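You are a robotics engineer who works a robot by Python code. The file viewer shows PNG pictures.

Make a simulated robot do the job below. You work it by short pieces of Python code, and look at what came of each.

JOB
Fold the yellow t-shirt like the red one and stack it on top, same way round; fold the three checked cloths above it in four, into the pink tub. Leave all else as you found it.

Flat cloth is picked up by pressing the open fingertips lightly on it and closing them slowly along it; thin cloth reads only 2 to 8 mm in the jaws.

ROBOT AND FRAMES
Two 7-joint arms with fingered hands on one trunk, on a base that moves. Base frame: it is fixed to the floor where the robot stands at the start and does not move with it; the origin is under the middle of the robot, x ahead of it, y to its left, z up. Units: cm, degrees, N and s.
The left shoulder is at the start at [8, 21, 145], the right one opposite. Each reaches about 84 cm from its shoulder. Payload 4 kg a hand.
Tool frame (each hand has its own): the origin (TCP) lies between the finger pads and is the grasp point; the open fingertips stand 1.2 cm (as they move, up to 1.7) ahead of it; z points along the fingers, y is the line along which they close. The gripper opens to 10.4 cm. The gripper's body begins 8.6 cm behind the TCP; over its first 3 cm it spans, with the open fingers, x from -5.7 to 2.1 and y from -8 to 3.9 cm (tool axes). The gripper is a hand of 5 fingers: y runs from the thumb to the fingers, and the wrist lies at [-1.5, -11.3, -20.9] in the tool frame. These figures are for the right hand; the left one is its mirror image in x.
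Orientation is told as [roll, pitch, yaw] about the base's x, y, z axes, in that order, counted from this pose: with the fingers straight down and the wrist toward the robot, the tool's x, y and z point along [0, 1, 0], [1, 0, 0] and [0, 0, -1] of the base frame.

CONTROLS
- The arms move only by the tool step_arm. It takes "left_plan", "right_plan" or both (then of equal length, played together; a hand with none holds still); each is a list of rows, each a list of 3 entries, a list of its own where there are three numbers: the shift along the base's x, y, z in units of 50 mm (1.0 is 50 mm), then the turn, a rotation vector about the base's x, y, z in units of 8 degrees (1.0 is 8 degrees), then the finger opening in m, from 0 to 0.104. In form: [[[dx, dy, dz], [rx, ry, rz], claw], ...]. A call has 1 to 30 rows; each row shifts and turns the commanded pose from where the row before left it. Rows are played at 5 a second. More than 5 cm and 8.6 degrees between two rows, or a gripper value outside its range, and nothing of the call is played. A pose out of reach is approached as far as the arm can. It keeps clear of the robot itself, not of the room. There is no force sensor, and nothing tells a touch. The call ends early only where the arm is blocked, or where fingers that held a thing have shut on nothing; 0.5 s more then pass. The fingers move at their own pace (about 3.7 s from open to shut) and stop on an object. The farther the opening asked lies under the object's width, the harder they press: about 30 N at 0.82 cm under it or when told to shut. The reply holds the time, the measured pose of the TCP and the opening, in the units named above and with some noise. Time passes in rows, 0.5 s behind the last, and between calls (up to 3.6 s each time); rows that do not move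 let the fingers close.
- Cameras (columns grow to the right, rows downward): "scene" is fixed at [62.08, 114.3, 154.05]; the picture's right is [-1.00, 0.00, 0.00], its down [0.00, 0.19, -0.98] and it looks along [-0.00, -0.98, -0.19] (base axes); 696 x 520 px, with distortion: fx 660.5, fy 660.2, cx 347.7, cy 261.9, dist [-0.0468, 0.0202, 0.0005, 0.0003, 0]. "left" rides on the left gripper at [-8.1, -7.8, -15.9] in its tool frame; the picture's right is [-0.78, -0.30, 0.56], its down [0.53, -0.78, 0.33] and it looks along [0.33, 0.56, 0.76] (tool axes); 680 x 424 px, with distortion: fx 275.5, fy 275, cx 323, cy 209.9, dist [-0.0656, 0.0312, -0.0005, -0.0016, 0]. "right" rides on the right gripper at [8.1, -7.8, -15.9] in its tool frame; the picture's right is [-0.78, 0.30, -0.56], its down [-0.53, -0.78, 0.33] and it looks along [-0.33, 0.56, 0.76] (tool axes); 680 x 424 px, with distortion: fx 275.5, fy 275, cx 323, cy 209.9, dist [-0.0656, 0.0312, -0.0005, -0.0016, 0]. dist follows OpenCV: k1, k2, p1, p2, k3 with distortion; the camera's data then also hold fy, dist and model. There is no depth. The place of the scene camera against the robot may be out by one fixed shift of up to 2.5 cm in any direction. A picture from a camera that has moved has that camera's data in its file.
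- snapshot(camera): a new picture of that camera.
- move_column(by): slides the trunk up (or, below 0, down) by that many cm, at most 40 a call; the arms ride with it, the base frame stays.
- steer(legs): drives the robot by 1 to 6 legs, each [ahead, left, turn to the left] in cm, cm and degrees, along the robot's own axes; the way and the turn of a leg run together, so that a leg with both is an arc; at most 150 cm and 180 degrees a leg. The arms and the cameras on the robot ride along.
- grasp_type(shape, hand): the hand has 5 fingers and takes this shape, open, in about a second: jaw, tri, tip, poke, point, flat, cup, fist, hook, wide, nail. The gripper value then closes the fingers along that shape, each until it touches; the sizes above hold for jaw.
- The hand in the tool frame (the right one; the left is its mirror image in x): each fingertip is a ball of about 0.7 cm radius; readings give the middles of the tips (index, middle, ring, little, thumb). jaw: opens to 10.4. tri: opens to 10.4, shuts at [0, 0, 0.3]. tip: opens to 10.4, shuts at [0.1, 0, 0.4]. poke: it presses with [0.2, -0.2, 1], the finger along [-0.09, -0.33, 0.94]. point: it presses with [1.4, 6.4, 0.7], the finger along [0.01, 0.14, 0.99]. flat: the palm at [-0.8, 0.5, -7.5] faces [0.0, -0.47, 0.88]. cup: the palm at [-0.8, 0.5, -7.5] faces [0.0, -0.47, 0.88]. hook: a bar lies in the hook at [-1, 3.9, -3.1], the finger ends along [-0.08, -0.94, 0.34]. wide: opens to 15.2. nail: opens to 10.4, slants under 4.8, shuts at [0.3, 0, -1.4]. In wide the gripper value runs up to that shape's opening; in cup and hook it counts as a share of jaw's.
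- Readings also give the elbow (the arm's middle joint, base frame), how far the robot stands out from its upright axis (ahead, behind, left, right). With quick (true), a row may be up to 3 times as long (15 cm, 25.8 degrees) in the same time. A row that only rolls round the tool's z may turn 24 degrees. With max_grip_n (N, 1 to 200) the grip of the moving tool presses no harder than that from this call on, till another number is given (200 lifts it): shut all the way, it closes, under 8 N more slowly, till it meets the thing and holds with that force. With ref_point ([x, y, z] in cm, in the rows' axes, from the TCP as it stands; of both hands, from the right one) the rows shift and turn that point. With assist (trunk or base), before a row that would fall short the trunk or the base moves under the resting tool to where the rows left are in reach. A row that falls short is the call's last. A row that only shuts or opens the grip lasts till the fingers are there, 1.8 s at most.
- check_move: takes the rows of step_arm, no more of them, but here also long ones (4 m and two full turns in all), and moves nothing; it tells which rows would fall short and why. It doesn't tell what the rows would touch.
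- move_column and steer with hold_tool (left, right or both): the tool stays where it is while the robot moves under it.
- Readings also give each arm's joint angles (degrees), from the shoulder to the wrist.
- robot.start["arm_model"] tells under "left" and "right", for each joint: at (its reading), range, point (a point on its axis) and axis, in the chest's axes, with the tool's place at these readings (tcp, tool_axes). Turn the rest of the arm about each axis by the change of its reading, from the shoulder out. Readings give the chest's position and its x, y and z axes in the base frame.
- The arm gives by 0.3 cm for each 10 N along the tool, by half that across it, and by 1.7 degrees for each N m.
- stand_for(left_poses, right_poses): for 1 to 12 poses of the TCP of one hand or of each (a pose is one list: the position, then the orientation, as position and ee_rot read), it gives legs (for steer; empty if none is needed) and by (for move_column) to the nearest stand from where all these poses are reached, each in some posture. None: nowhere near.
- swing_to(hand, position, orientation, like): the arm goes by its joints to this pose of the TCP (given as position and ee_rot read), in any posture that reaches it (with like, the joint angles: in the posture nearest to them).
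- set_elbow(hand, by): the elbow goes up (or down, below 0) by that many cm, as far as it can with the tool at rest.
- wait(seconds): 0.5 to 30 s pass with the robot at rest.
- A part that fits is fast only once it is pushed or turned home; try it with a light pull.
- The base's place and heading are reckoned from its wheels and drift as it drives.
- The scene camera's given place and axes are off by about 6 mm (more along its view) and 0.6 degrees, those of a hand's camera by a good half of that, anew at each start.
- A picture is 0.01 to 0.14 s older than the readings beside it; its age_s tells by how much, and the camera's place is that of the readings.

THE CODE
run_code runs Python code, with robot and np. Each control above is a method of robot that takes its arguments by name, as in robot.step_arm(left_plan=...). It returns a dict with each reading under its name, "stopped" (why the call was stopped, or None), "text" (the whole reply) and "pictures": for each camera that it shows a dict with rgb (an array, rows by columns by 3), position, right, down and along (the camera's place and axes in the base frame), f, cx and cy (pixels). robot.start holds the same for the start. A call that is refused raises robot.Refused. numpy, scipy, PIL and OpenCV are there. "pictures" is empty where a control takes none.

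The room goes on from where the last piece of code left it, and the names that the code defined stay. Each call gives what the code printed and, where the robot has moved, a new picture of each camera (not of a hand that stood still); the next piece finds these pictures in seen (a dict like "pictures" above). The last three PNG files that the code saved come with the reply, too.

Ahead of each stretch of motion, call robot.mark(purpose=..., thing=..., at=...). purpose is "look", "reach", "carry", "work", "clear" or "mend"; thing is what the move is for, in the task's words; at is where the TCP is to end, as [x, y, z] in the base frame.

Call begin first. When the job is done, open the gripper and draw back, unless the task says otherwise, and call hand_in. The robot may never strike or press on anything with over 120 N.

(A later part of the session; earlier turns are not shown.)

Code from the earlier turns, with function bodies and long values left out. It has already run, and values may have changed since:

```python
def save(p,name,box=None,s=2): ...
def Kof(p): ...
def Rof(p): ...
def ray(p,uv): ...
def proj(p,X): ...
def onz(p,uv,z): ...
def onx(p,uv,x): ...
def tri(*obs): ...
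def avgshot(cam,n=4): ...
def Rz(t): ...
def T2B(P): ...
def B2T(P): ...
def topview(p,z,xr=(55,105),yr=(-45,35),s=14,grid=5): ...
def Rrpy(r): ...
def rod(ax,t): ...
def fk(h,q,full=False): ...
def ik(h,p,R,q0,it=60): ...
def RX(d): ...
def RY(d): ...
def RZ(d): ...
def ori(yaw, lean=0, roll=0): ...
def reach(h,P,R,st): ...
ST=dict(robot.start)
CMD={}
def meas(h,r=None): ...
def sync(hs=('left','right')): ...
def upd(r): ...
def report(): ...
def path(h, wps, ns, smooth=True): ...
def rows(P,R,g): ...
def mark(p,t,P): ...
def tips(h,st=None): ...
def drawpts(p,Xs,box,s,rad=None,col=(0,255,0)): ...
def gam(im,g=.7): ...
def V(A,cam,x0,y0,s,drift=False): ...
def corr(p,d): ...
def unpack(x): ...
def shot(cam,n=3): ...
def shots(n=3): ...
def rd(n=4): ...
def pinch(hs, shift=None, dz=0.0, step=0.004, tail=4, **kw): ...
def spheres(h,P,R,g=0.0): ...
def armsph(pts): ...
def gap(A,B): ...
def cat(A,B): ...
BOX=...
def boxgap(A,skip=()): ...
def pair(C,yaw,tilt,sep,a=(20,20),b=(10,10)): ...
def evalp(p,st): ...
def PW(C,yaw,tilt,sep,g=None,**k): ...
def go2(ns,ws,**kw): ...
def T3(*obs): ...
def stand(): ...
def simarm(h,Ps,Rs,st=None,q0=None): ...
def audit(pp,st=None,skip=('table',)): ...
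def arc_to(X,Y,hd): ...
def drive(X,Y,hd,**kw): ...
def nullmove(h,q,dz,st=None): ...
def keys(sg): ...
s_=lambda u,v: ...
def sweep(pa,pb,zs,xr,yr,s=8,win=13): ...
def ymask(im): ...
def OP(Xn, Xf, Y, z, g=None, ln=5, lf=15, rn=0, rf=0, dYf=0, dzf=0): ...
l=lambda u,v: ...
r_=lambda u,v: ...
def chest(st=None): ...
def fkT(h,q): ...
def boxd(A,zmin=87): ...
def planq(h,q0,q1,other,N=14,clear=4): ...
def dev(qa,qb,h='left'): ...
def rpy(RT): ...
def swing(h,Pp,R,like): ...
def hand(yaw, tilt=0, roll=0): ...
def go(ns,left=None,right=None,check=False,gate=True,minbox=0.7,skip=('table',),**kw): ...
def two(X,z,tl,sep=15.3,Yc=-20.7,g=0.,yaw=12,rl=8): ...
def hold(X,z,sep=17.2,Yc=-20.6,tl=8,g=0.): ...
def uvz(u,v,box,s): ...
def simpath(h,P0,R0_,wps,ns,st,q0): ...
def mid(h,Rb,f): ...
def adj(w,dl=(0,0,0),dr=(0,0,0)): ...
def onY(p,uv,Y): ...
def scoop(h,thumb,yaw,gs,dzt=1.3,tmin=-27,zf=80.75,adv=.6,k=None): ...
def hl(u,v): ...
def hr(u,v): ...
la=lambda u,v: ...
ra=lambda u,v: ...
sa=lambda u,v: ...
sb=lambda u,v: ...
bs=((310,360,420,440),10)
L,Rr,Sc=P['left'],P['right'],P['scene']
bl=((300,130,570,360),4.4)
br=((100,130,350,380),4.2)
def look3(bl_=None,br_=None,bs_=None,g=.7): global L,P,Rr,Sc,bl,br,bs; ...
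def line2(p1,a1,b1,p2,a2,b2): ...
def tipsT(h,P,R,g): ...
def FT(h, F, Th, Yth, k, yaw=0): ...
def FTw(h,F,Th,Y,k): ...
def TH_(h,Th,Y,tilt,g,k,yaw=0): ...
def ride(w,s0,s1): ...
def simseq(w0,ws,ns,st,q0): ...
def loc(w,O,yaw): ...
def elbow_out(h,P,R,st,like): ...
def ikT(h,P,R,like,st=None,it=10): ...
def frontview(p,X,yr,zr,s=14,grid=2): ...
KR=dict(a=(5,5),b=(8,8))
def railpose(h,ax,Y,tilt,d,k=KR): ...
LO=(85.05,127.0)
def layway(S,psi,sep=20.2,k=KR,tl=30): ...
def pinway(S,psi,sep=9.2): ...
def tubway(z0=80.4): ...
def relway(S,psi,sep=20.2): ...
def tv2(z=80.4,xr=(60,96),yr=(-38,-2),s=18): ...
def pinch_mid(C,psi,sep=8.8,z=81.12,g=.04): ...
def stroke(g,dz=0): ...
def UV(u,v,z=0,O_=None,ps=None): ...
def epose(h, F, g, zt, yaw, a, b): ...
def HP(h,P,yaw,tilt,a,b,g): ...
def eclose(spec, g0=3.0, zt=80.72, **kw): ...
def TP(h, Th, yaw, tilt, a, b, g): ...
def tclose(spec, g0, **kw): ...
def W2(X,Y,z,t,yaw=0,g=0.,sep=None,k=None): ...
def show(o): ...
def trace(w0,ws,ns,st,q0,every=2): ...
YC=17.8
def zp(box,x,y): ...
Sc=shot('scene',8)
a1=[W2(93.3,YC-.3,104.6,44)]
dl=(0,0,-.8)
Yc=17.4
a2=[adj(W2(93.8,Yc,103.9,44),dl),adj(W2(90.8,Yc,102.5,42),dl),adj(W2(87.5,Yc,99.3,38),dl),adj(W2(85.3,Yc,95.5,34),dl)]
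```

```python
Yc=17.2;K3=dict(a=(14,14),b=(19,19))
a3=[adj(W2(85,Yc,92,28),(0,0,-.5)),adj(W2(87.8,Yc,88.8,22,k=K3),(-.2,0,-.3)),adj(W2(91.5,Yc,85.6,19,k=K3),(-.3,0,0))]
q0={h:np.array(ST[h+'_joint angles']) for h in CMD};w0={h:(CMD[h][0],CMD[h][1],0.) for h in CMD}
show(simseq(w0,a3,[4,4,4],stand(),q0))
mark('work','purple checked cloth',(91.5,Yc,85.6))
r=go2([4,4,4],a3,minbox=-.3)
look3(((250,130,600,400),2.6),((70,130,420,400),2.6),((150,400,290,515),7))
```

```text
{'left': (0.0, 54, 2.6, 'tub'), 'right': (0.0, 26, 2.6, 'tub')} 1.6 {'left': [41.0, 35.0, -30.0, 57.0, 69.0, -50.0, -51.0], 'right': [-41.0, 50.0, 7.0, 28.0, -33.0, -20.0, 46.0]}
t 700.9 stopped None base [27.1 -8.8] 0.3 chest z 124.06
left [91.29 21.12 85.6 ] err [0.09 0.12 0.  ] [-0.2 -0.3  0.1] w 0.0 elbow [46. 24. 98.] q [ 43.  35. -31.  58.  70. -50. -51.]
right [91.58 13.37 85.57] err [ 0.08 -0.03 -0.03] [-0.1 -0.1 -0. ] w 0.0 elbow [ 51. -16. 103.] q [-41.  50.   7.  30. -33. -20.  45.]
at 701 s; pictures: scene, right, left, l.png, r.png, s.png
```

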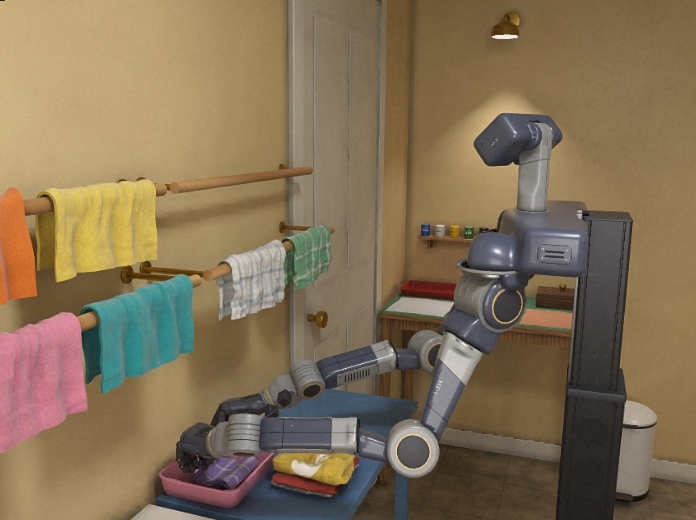

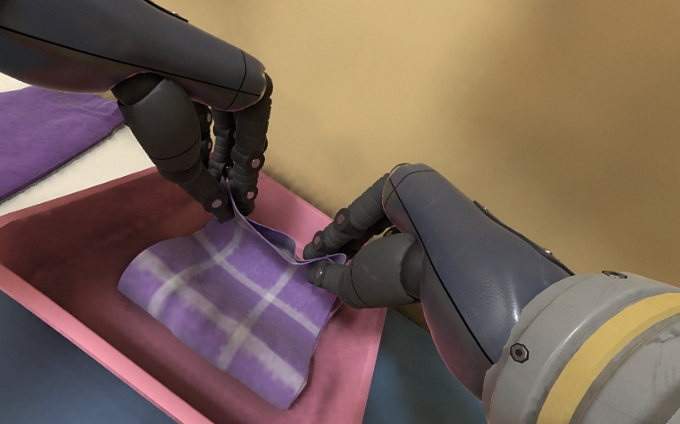

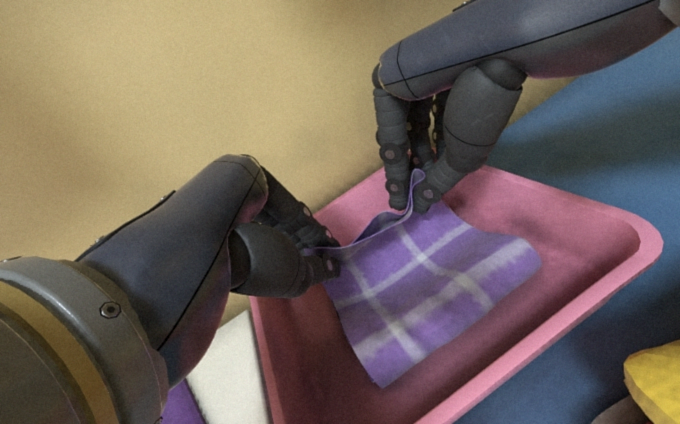

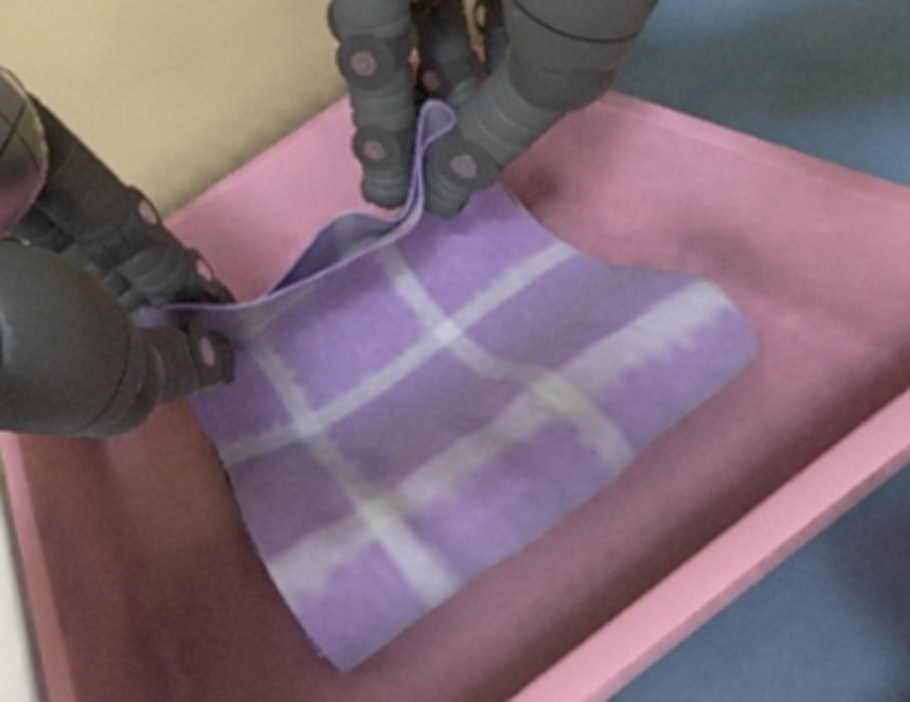

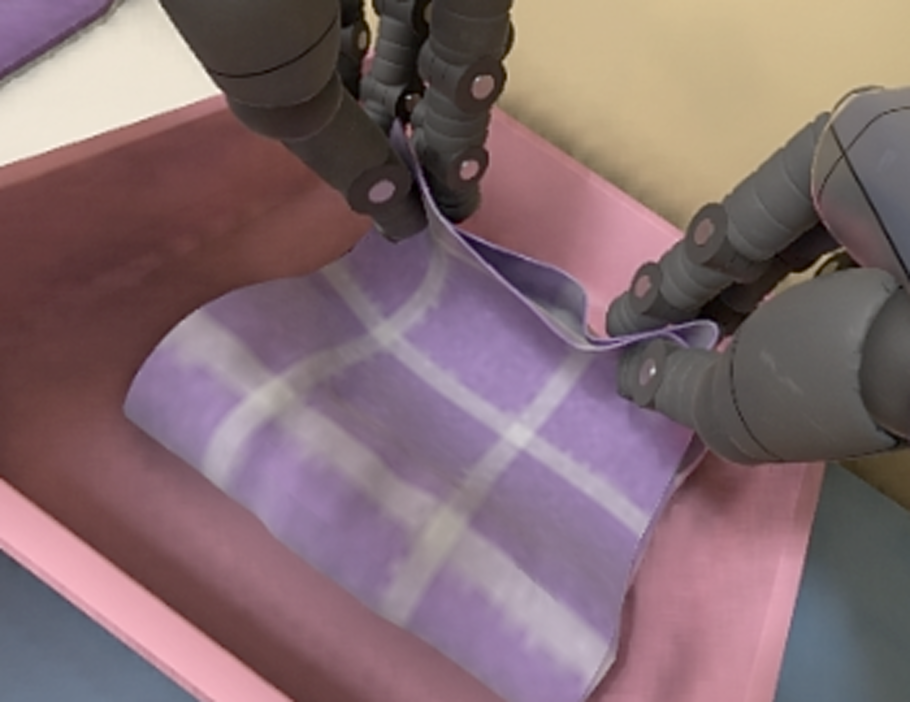

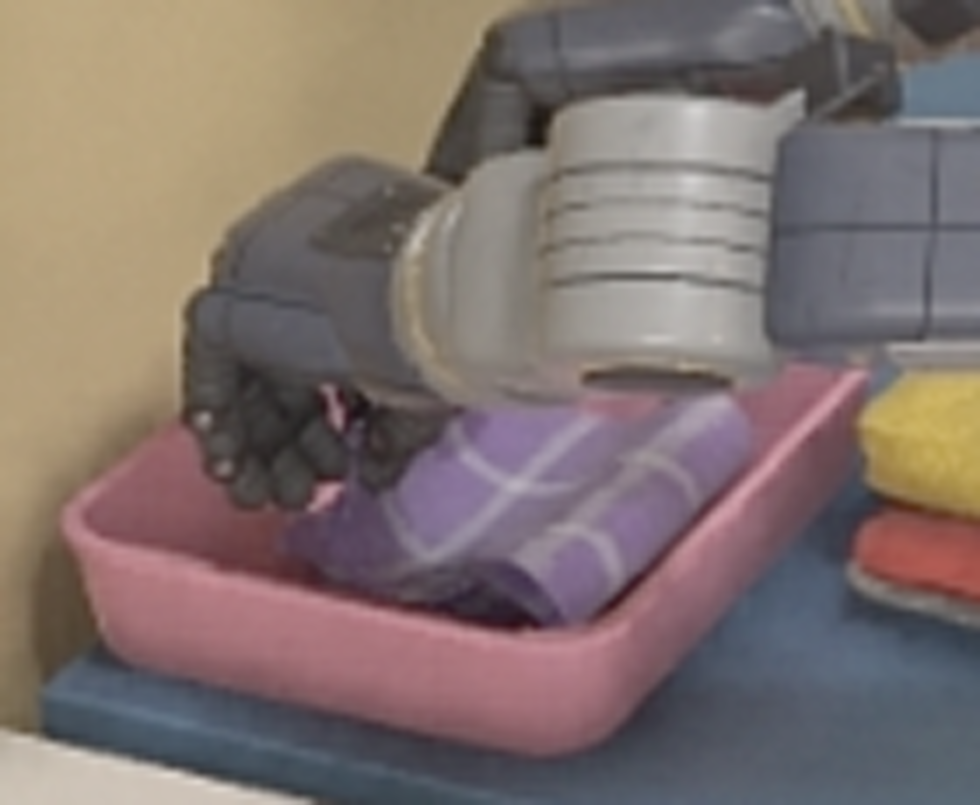

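```python
print('2nd',T3((L,zp(bl,307,427)),(Rr,zp(br,383,333))),T3((L,zp(bl,447,332)),(Rr,zp(br,520,433))))
print('mid',T3((L,zp(bl,380,515)),(Rr,zp(br,272,397))),T3((L,zp(bl,552,392)),(Rr,zp(br,447,522))))
print('apex',T3((L,zp(bl,342,670)),(Rr,zp(br,125,412))),T3((L,zp(bl,445,598)),(Rr,zp(br,213,478))),T3((L,zp(bl,628,460)),(Rr,zp(br,393,615))))
print([B2T(onz(Sc,zp(bs,283,543),z)).round(1).tolist() for z in (80.9,81.5,82.2)])
```

```text
2nd (array([89.5, 20. , 81.5]), [0.0, 0.0]) (array([89.5, 15.1, 81.3]), [0.04, 0.04])
mid (array([85. , 20. , 83.3]), [0.01, 0.01]) (array([85.2, 15.1, 83.1]), [0.05, 0.05])
apex (array([83.6, 22.6, 81.5]), [0.01, 0.01]) (array([83.4, 19.8, 81.9]), [0.03, 0.03]) (array([83.3, 14.9, 82.2]), [0.02, 0.02])
[[95.3, 20.3, 80.9], [94.7, 21.2, 81.5], [94.0, 22.2, 82.2]]
at 701 s; pictures: none, as the robot has not moved
```

```python
a4=[adj(W2(88.8,Yc,87.4,18,k=K3),(-.3,0,0)),adj(W2(88.9,Yc,85.2,15,k=K3),(-.3,0,0))]
r=go2([4,3],a4,minbox=-.3)
look3()
```

```text
t 702.9 stopped None base [27.1 -8.8] 0.3 chest z 124.06
left [88.63 21.07 85.23] err [0.03 0.07 0.03] [-0.2  0.1  0.2] w 0.0 elbow [45. 23. 98.] q [ 46.  32. -32.  63.  64. -54. -44.]
right [88.85 13.31 85.11] err [-0.05 -0.09 -0.09] [ 0.1 -0.1  0.1] w 0.0 elbow [ 50. -16. 102.] q [-42.  46.   7.  38. -24. -27.  40.]
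at 703 s; pictures: scene, right, left, l.png, r.png, s.png
```

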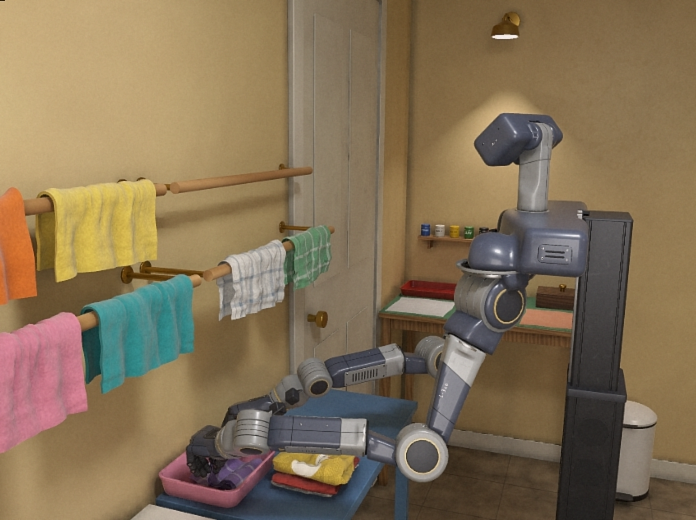

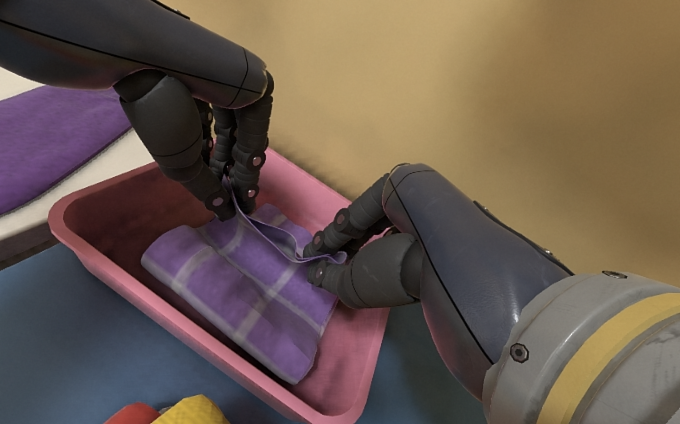

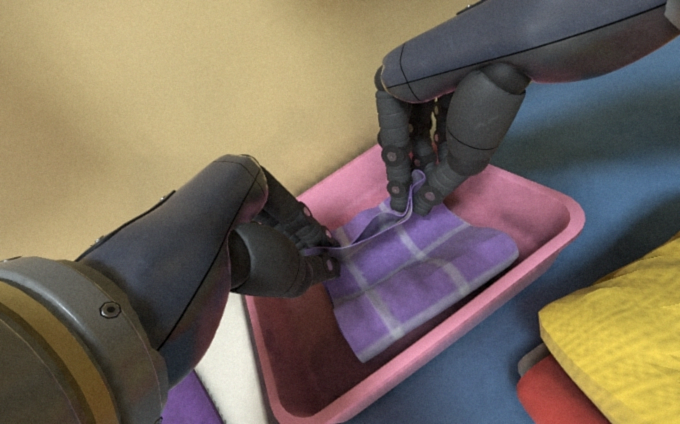

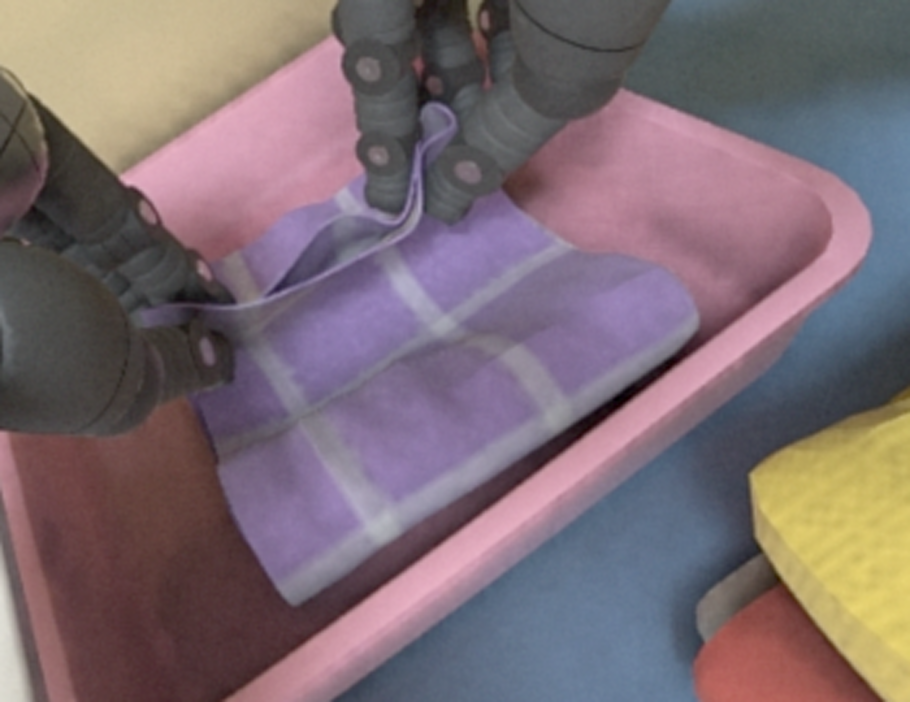

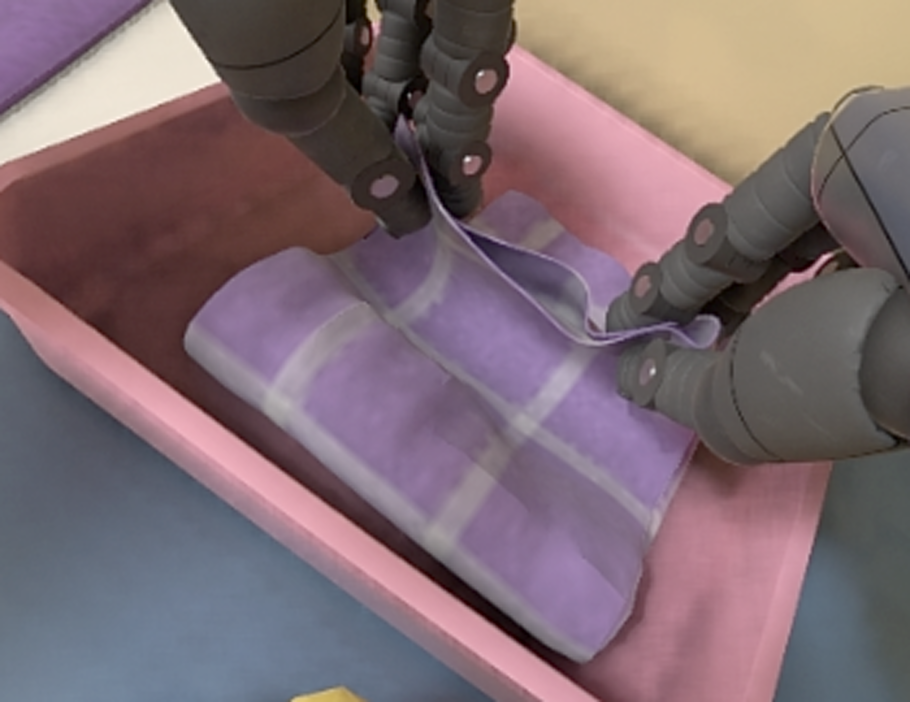

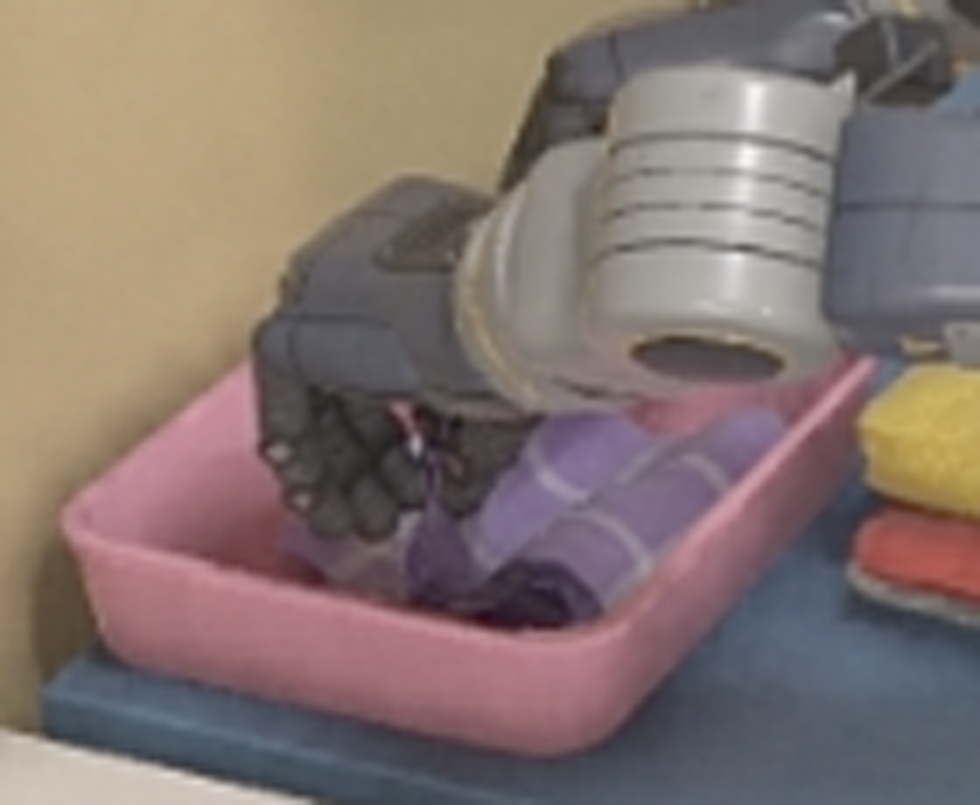

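```python
Yc=17.35
a5=[W2(90.4,Yc,84.7,15,k=K3),W2(91.5,Yc,83.5,15,k=K3),W2(92.0,Yc,83.6,16,g=.013,k=K3),W2(92.8,Yc,84.0,18,g=.03,k=K3,sep=8),W2(93.3,Yc,88.5,20,g=.036,k=K3,sep=8.4),W2(90,Yc-1,94,22,g=.04,k=K3,sep=9)]
ns=[2,2,3,4,4,5]
q0={h:np.array(ST[h+'_joint angles']) for h in CMD};w0={h:(CMD[h][0],CMD[h][1],0.) for h in CMD}
show(simseq(w0,a5,ns,stand(),q0))
mark('clear','purple checked cloth',(90,Yc,94))
r=go2(ns,a5,minbox=-.5)
look3(((250,160,640,424),2.4),((20,160,400,424),2.4),None)
```

```text
{'left': (0.0, 46, 0.3, 'tub'), 'right': (0.0, 14, 0.3, 'tub')} 1.6 {'left': [46.0, 35.0, -31.0, 72.0, 64.0, -56.0, -39.0], 'right': [-41.0, 44.0, 5.0, 53.0, -21.0, -35.0, 33.0]}
t 707.4 stopped None base [27.1 -8.8] 0.3 chest z 124.09
left [89.93 21.01 94.05] err [-0.07  0.16  0.05] [-0.1  0.3  0.2] w 4.03 elbow [45. 24. 99.] q [ 47.  35. -32.  73.  64. -57. -38.]
right [89.92 11.75 94.01] err [-0.08 -0.1   0.01] [-0.2 -0.1  0. ] w 3.98 elbow [ 50. -17. 101.] q [-41.  44.   4.  54. -21. -36.  33.]
at 707 s; pictures: scene, right, left, l.png, r.png, s.png
```

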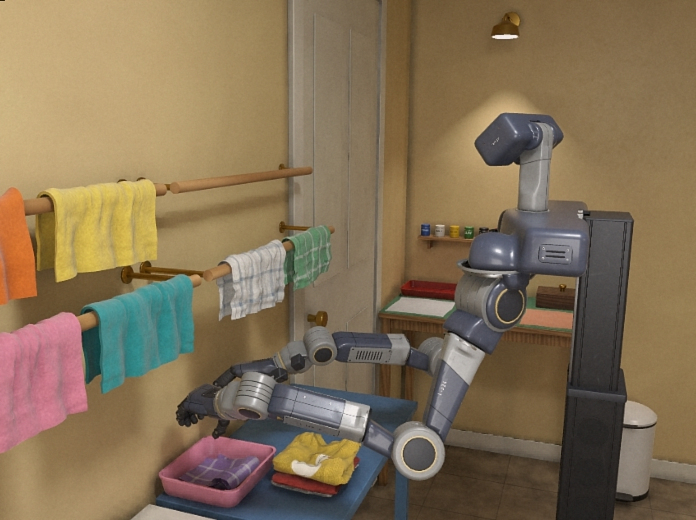

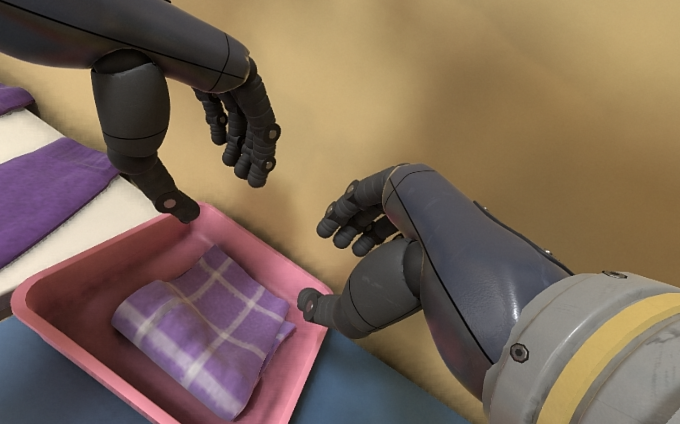

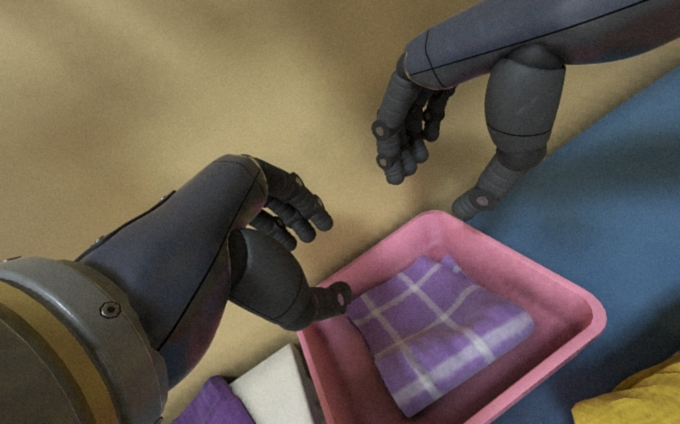

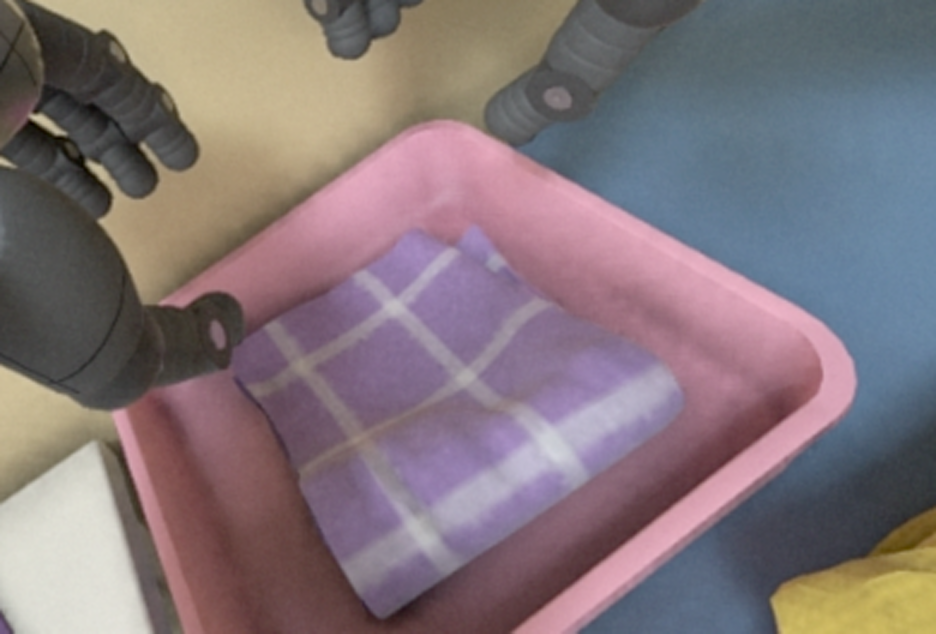

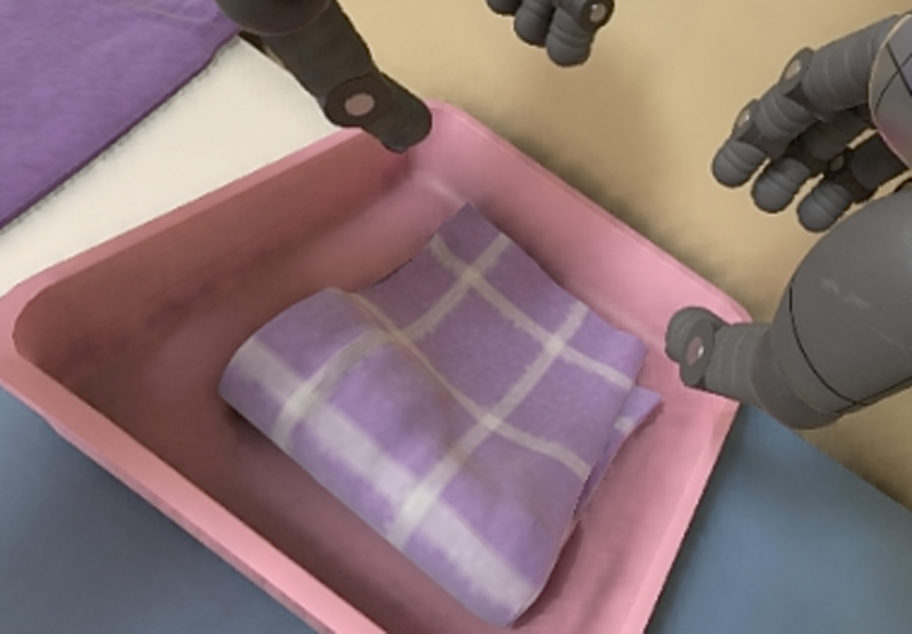

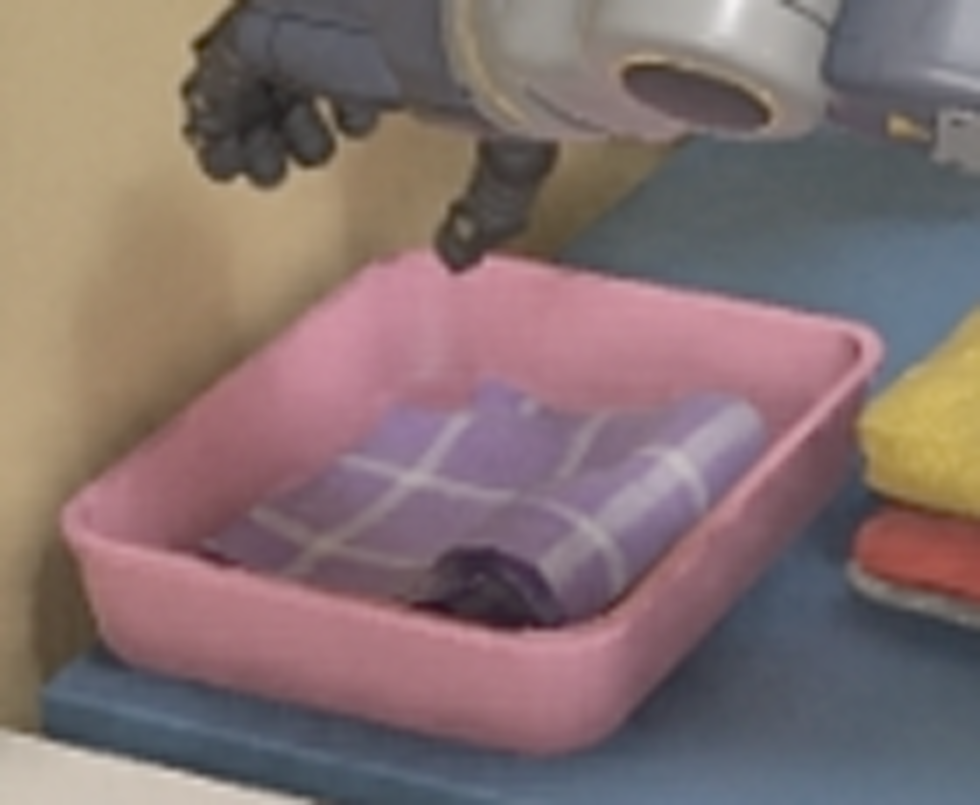

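```python
tv2(81.4,(78,101),(5,30),26)
K4=dict(a=(20,20),b=(14,14))
q0={h:np.array(ST[h+'_joint angles']) for h in CMD};w0={h:(CMD[h][0],CMD[h][1],.04) for h in CMD}
pt=[W2(85.5,16.8,88,0,g=.004,k=K4,sep=8),W2(84.2,16.8,82.5,-8,g=.004,k=K4,sep=8),W2(84.2,16.8,88,0,g=.02,k=K4,sep=8.5)]
show(simseq(w0,pt,[7,5,4],stand(),q0))
for h in CMD: print(tipsT(h,pt[1][h][0],pt[1][h][1],.4).round(1).tolist())
```

```text
{'left': (0.0, 44, -1.1, 'tub'), 'right': (0.0, 28, -1.1, 'tub')} 1.0 {'left': [49.0, 38.0, -40.0, 71.0, 56.0, -71.0, -30.0], 'right': [-42.0, 47.0, 5.0, 48.0, -7.0, -52.0, 23.0]}
[[84.8, 19.9, 82.3], [85.3, 21.4, 81.8], [86.0, 23.0, 81.7], [86.6, 24.7, 82.7], [83.2, 21.1, 82.3]]
[[84.8, 13.7, 82.3], [85.3, 12.2, 81.8], [86.0, 10.6, 81.7], [86.6, 8.9, 82.7], [83.2, 12.5, 82.3]]
at 707 s; pictures: tv.png
```

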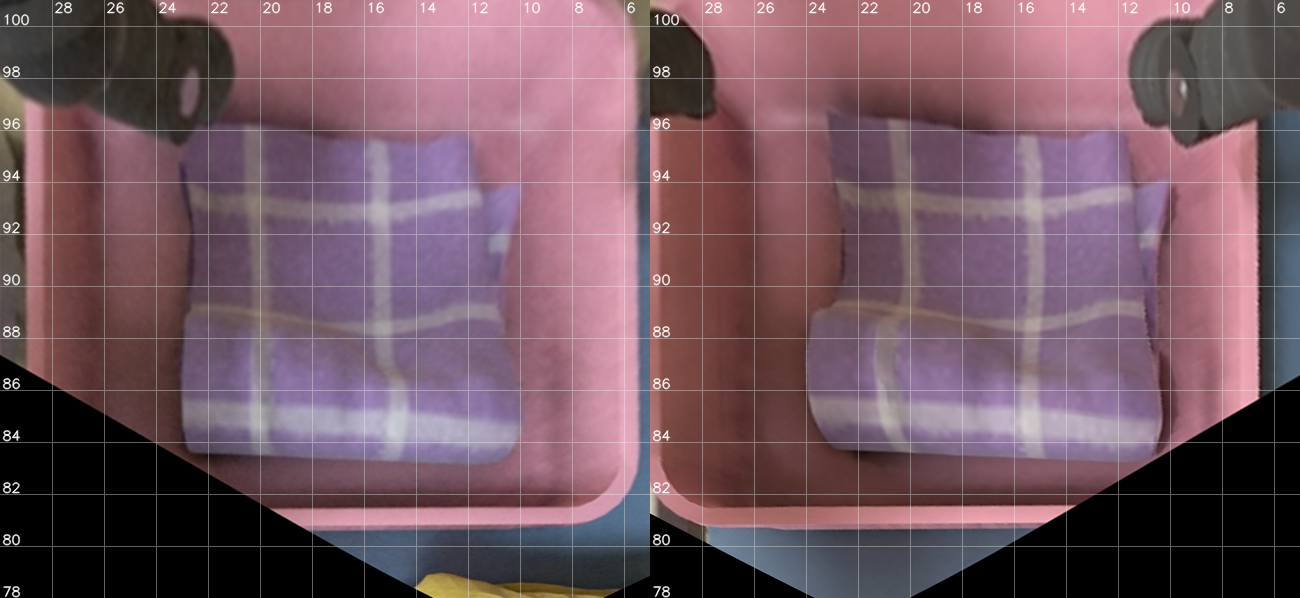

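```python
K4=dict(a=(20,20),b=(15,15))
pt=[W2(86,17.2,87.5,2,g=.013,k=K4,sep=8.2),W2(84.9,17.3,84.2,-4,g=.013,k=K4,sep=8),W2(84.3,17.3,82.9,-6,g=.013,k=K4,sep=8),W2(84.3,17.3,82.9,-6,g=.013,k=K4,sep=8),W2(84.3,17.3,88,0,g=.02,k=K4,sep=8.6),W2(80,15,96,12,g=.035,k=K3,sep=11)]
ns=[6,3,3,2,4,6]
show(simseq(w0,pt,ns,stand(),q0))
mark('work','purple checked cloth',(84.3,17.3,82.9))
r=go2(ns,pt,minbox=-1.5)
look3(((200,130,600,424),2.4),((60,130,460,424),2.4),None)
```

```text
{'left': (0.0, 40, -1.1, 'tub'), 'right': (0.0, 30, -1.1, 'tub')} 1.6 {'left': [60.0, 29.0, -38.0, 93.0, 57.0, -75.0, -24.0], 'right': [-46.0, 34.0, 4.0, 80.0, -14.0, -59.0, 32.0]}
t 712.7 stopped None base [27.1 -8.8] 0.3 chest z 124.07
left [79.94 20.57 96.07] err [-0.06  0.07  0.07] [-0.3 -0.   0. ] w 3.48 elbow [41. 23. 97.] q [ 58.  28. -35.  94.  56. -76. -25.]
right [79.88  9.44 96.06] err [-0.12 -0.06  0.06] [-0. -0.  0.] w 3.35 elbow [ 45. -19.  98.] q [-47.  34.   6.  80. -15. -60.  31.]
at 713 s; pictures: scene, right, left, l.png, r.png, s.png
```

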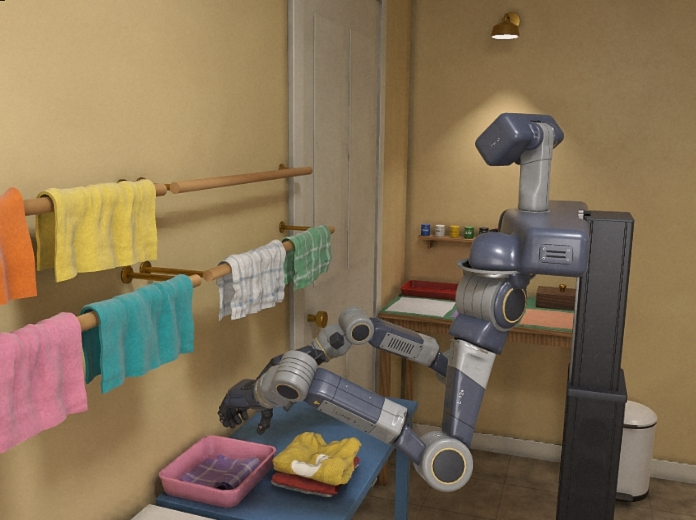

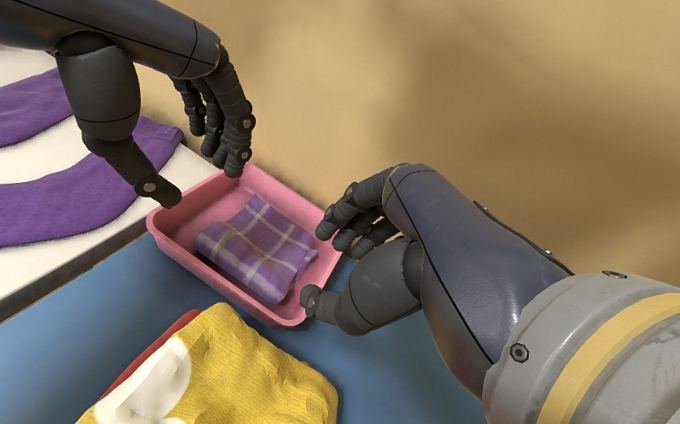

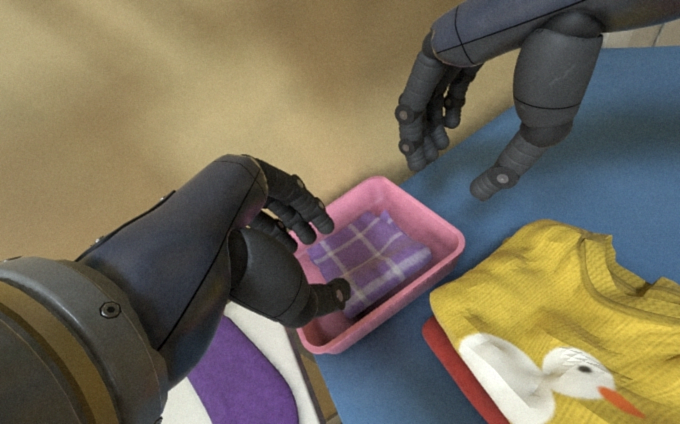

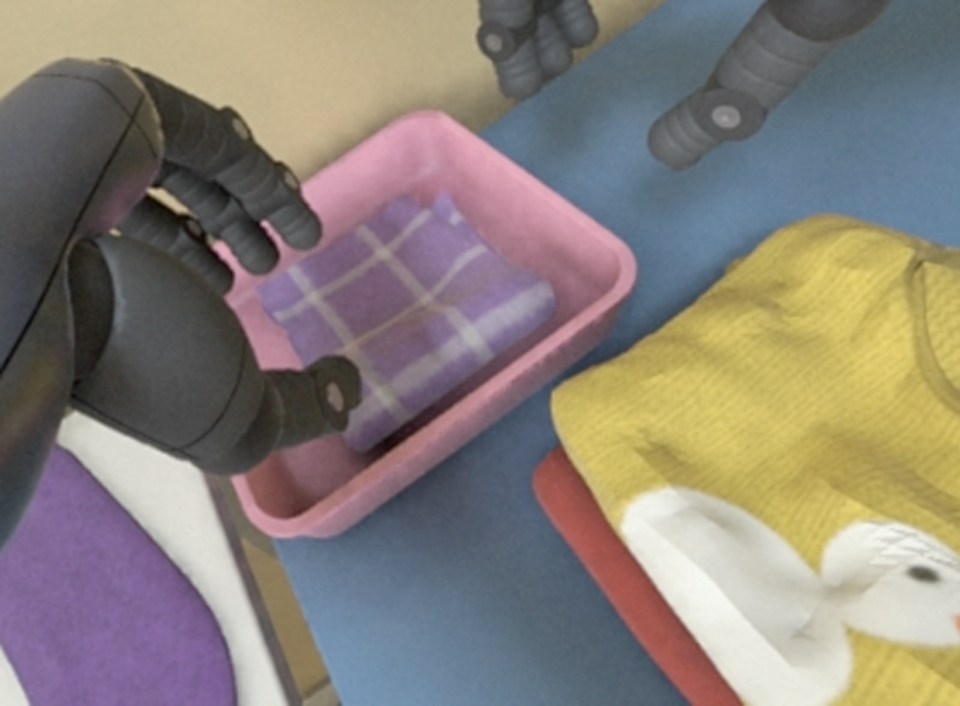

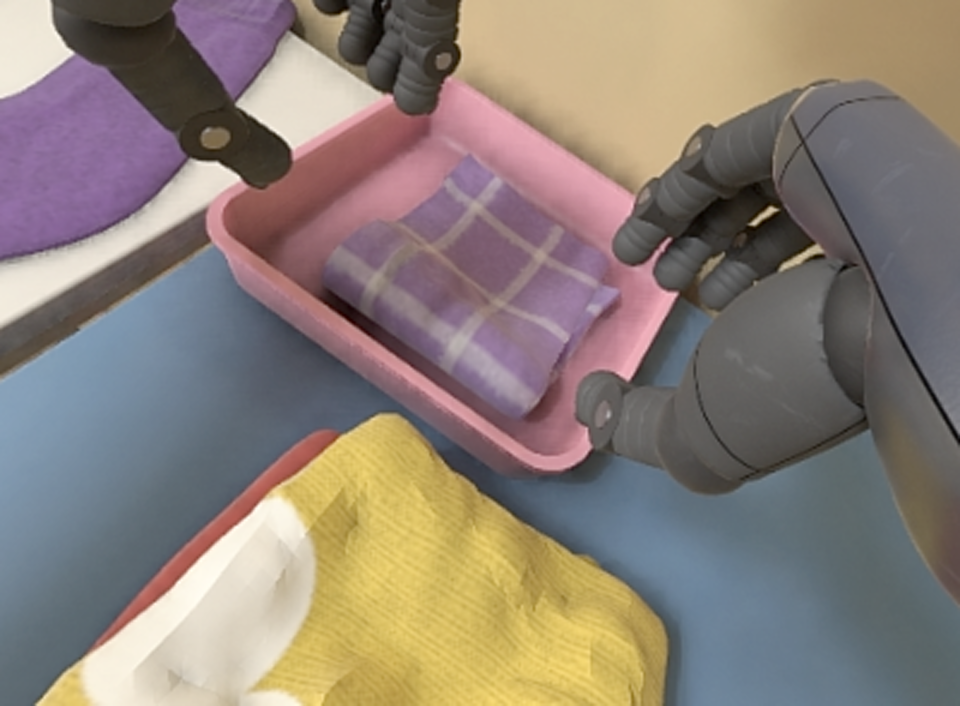

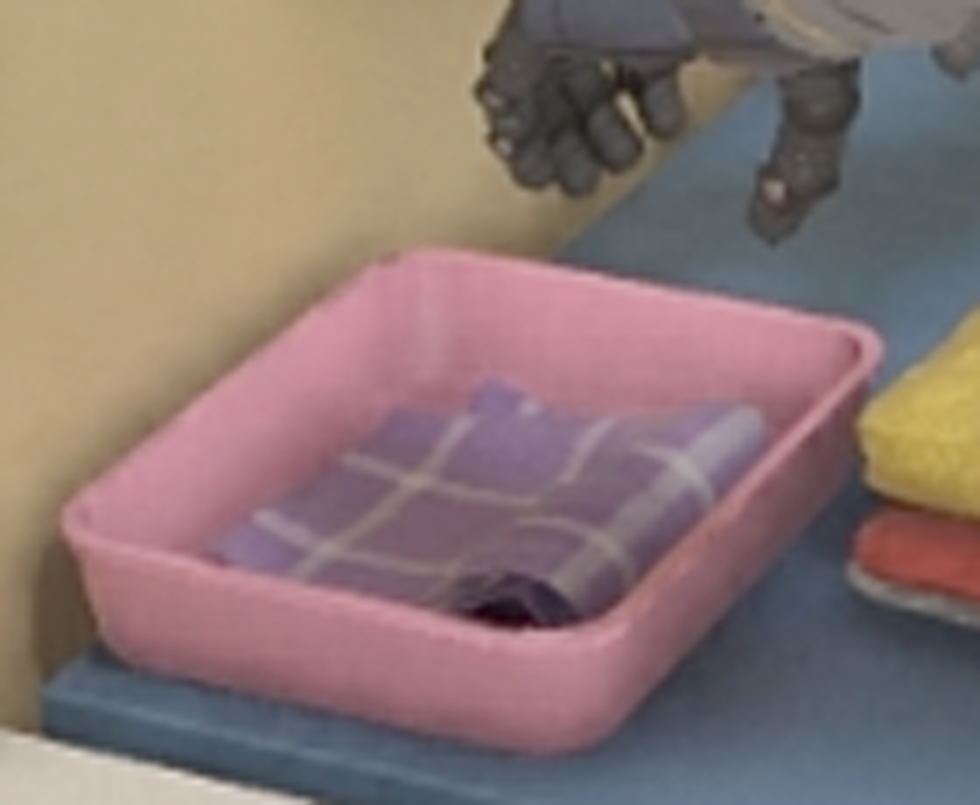

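```python
def PWt(C,psi,tw,tilt,sep,g,k=KR):
    a=PW(C,psi,tilt,sep,g,**k);tw=tw if hasattr(tw,'__len__') else (tw,tw)
    return {h:(a[h][0],RZ(t)@a[h][1],g) for h,t in zip(('left','right'),tw)}
def lay2(E,psi,tw,tl=27,sep=20.2):
    # E: where the right pinch ends; the strip's end lies at the table edge
    u=RZ(psi)@[1,0,0];C=np.array([E[0],E[1],0.])+RZ(psi)@[0,sep/2,0]
    return [PWt(C+u*d+[0,0,z],psi,tw,t,sep,0.) for d,z,t in [(11.5,96,tl),(11.5,91.3,tl),(7.5,87.5,tl),(3,83.5,tl),(0,81.7,tl-4)]]
q0={h:np.array(ST[h+'_joint angles']) for h in CMD};w0={h:(CMD[h][0],CMD[h][1],.035) for h in CMD}
YY={'left':19.5,'right':0.7};TLt=14
SV=dict(BOX)
ap=[PW((73,12,110),0,20,17,.05,**KR),PW((73,10.1,126),0,22,18.8,.056,**KR),PW((78,10.1,134),0,20,18.8,.056,**KR)]
wa={h:railpose(h,LO,YY[h],TLt,5.0)+(.056,) for h in YY};wb={h:railpose(h,LO,YY[h],TLt,.3)+(.056,) for h in YY}
o=simseq(w0,ap+[wa,wb],[6,6,4,4,5],stand(),q0);show(o);qr=o[2]
pull=[PW((82,10.1,134),0,18,19.5,0.,**KR),PW((75,8,135),0,22,20.2,0.,**KR),PW((74,-5,122),-10,26,20.2,0.,**KR),PW((74,-16,108),-30,27,20.2,0.,**KR)]
o=simseq(wb,pull,[5,5,6,6],stand(),qr);show(o);qp=o[2]
for psi,tw,Yf in [(-45,0,-18),(-60,10,-16),(-70,20,-15),(-80,25,-14),(-90,30,-14)]:
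  for tl in (15,27):
    lw=lay2((59.3,Yf),psi,tw,tl)
    o=simseq(pull[-1],lw,[8,3,3,3,3],stand(),qp);print(psi,tw,Yf,tl,end=' ');show(o)
```

```text
{'left': (0.0, 19, -0.1, 'white'), 'right': (0.0, 12, -0.1, 'white')} 1.3 {'left': [56.0, 94.0, -49.0, 84.0, 76.0, -81.0, 22.0], 'right': [-60.0, 90.0, 40.0, 70.0, -58.0, -85.0, 0.0]}
{'left': (0.0, 24, -0.1, 'white'), 'right': (0.0, 9, -0.1, 'white')} 3.1 {'left': [45.0, 67.0, -81.0, 111.0, 44.0, -46.0, 34.0], 'right': [-95.0, 25.0, 67.0, 138.0, -55.0, -79.0, 17.0]}
-45 0 -18 15 {'left': (0.0, 36, -1.8, 'stack'), 'right': (0.0, 9, 10.6, 'stack')} 4.3 {'left': [56.0, 47.0, -104.0, 88.0, 68.0, -33.0, -19.0], 'right': [-63.0, -13.0, 1.0, 107.0, -49.0, -97.0, 99.0]}
-45 0 -18 27 {'left': (0.0, 36, -2.3, 'stack'), 'right': (0.0, 9, 9.3, 'stack')} 4.3 {'left': [64.0, 44.0, -111.0, 87.0, 90.0, -21.0, -48.0], 'right': [-59.0, -12.0, -9.0, 99.0, -62.0, -100.0, 104.0]}
-60 10 -16 15 {'left': (0.0, 36, -1.3, 'stack'), 'right': (0.0, 9, 9.2, 'stack')} 4.0 {'left': [44.0, 48.0, -95.0, 78.0, 78.0, -36.0, -31.0], 'right': [-62.0, -7.0, -2.0, 103.0, -49.0, -103.0, 102.0]}
-60 10 -16 27 {'left': (0.0, 36, -2.3, 'stack'), 'right': (0.0, 8, 8.1, 'stack')} 4.0 {'left': [53.0, 39.0, -95.0, 78.0, 93.0, -31.0, -57.0], 'right': [-59.0, -5.0, -12.0, 94.0, -60.0, -107.0, 107.0]}
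-70 20 -15 15 {'left': (0.0, 36, -0.2, 'stack'), 'right': (0.0, 8, 9.1, 'stack')} 3.7 {'left': [37.0, 49.0, -92.0, 74.0, 79.0, -34.0, -29.0], 'right': [-59.0, -5.0, -6.0, 101.0, -50.0, -103.0, 103.0]}
-70 20 -15 27 {'left': (0.0, 36, -1.8, 'stack'), 'right': (0.0, 7, 8.2, 'stack')} 3.7 {'left': [45.0, 41.0, -93.0, 74.0, 95.0, -28.0, -55.0], 'right': [-55.0, -3.0, -16.0, 92.0, -60.0, -108.0, 107.0]}
-80 25 -14 15 {'left': (0.0, 36, 0.4, 'white'), 'right': (0.0, 2, 8.4, 'stack')} 3.3 {'left': [30.0, 49.0, -87.0, 68.0, 85.0, -37.0, -37.0], 'right': [-58.0, -1.0, -8.0, 97.0, -49.0, -108.0, 106.0]}
-80 25 -14 27 {'left': (0.0, 36, -0.2, 'stack'), 'right': (0.0, 2, 7.2, 'stack')} 3.3 {'left': [36.0, 41.0, -84.0, 68.0, 97.0, -33.0, -61.0], 'right': [-56.0, 2.0, -16.0, 88.0, -57.0, -113.0, 110.0]}
-90 30 -14 15 {'left': (0.0, 36, 0.4, 'white'), 'right': (2.4, 0, 7.8, 'stack')} 2.8 {'left': [21.0, 50.0, -82.0, 61.0, 89.0, -39.0, -43.0], 'right': [-51.0, 2.0, -15.0, 95.0, -48.0, -112.0, 110.0]}
-90 30 -14 27 {'left': (0.0, 36, 0.2, 'stack'), 'right': (2.1, 0, 6.2, 'stack')} 2.8 {'left': [26.0, 42.0, -78.0, 62.0, 100.0, -36.0, -65.0], 'right': [-51.0, 5.0, -21.0, 85.0, -55.0, -115.0, 113.0]}
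at 713 s; pictures: none, as the robot has not moved
```

```python
pull=[PW((82,10.1,134),0,18,19.5,0.,**KR),PW((76,8,135),0,22,20.2,0.,**KR),PW((75,-3,122),-8,26,20.2,0.,**KR),PW((76,-15,107),-25,27,20.2,0.,**KR)]
o=simseq(wb,pull,[5,5,6,6],stand(),qr);show(o);qp=o[2]
for psi,tw,Yf in [(-55,10,-24),(-60,15,-23),(-70,20,-22),(-75,25,-21),(-80,30,-20)]:
  for tl in (18,27):
    lw=lay2((59.3,Yf),psi,tw,tl)
    o=simseq(pull[-1],lw[:1],[8],stand(),qp);o2=simseq(lw[0],lw[1:],[3,3,3,3],stand(),o[2]);print(psi,tw,Yf,tl,o[0],end=' ');show(o2)
```

```text
{'left': (0.0, 24, -0.1, 'white'), 'right': (0.0, 12, -0.1, 'white')} 3.1 {'left': [45.0, 64.0, -81.0, 111.0, 38.0, -48.0, 38.0], 'right': [-92.0, 28.0, 73.0, 135.0, -45.0, -71.0, 9.0]}
-55 10 -24 18 {'left': (0.0, 36, 0.3, 'white'), 'right': (0.0, 11, 10.2, 'green')} {'left': (0.0, 48, 1.9, 'stack'), 'right': (0.0, 13, 13.3, 'stack')} 4.8 {'left': [36.0, 48.0, -99.0, 81.0, 56.0, -25.0, -0.0], 'right': [-55.0, -24.0, -0.0, 113.0, -52.0, -88.0, 98.0]}
-55 10 -24 27 {'left': (0.0, 36, 0.3, 'white'), 'right': (0.0, 8, 10.2, 'green')} {'left': (0.0, 37, -0.0, 'stack'), 'right': (0.0, 16, 12.2, 'stack')} 4.8 {'left': [39.0, 51.0, -110.0, 81.0, 49.0, -8.0, 9.0], 'right': [-52.0, -23.0, -7.0, 107.0, -63.0, -90.0, 103.0]}
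-60 15 -23 18 {'left': (0.0, 36, 0.3, 'white'), 'right': (0.0, 10, 10.2, 'green')} {'left': (0.0, 49, 2.1, 'stack'), 'right': (0.0, 12, 12.7, 'stack')} 5.2 {'left': [33.0, 49.0, -98.0, 79.0, 58.0, -25.0, -1.0], 'right': [-54.0, -22.0, -2.0, 112.0, -53.0, -89.0, 98.0]}
-60 15 -23 27 {'left': (0.0, 36, 0.3, 'white'), 'right': (0.0, 8, 10.2, 'green')} {'left': (0.0, 37, 0.1, 'stack'), 'right': (0.0, 15, 11.6, 'stack')} 5.2 {'left': [36.0, 53.0, -110.0, 79.0, 50.0, -7.0, 11.0], 'right': [-51.0, -21.0, -9.0, 106.0, -64.0, -91.0, 103.0]}
-70 20 -22 18 {'left': (0.0, 36, 0.3, 'white'), 'right': (0.0, 9, 10.2, 'green')} {'left': (0.0, 54, 3.1, 'stack'), 'right': (0.0, 11, 11.2, 'stack')} 5.7 {'left': [26.0, 50.0, -93.0, 71.0, 73.0, -26.0, -17.0], 'right': [-50.0, -17.0, -6.0, 109.0, -54.0, -95.0, 100.0]}
-70 20 -22 27 {'left': (0.0, 36, 0.3, 'white'), 'right': (0.0, 7, 10.2, 'green')} {'left': (0.0, 26, 1.1, 'stack'), 'right': (0.0, 15, 9.9, 'stack')} 5.7 {'left': [23.0, 66.0, -121.0, 71.0, 68.0, 6.0, 11.0], 'right': [-45.0, -16.0, -15.0, 102.0, -64.0, -97.0, 104.0]}
-75 25 -21 18 {'left': (0.0, 36, 0.3, 'white'), 'right': (0.0, 8, 10.2, 'green')} {'left': (0.0, 55, 3.6, 'stack'), 'right': (0.0, 11, 10.7, 'stack')} 6.4 {'left': [24.0, 51.0, -92.0, 69.0, 74.0, -25.0, -18.0], 'right': [-49.0, -16.0, -9.0, 107.0, -54.0, -96.0, 100.0]}
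-75 25 -21 27 {'left': (0.0, 36, 0.3, 'white'), 'right': (0.0, 7, 10.2, 'green')} {'left': (0.0, 26, 1.6, 'stack'), 'right': (0.0, 14, 9.4, 'stack')} 6.4 {'left': [21.0, 66.0, -121.0, 70.0, 65.0, 6.0, 15.0], 'right': [-43.0, -15.0, -18.0, 101.0, -64.0, -98.0, 104.0]}
-80 30 -20 18 {'left': (0.0, 36, 0.3, 'white'), 'right': (0.0, 8, 10.2, 'green')} {'left': (0.0, 55, 4.1, 'stack'), 'right': (0.0, 10, 10.2, 'stack')} 7.1 {'left': [22.0, 52.0, -92.0, 68.0, 75.0, -25.0, -17.0], 'right': [-46.0, -14.0, -12.0, 106.0, -55.0, -97.0, 100.0]}
-80 30 -20 27 {'left': (0.0, 36, 0.3, 'white'), 'right': (0.0, 7, 10.2, 'green')} {'left': (0.0, 27, 2.1, 'stack'), 'right': (0.0, 14, 9.0, 'stack')} 7.1 {'left': [20.0, 66.0, -120.0, 68.0, 62.0, 6.0, 18.0], 'right': [-41.0, -13.0, -22.0, 100.0, -65.0, -99.0, 104.0]}
at 713 s; pictures: none, as the robot has not moved
```

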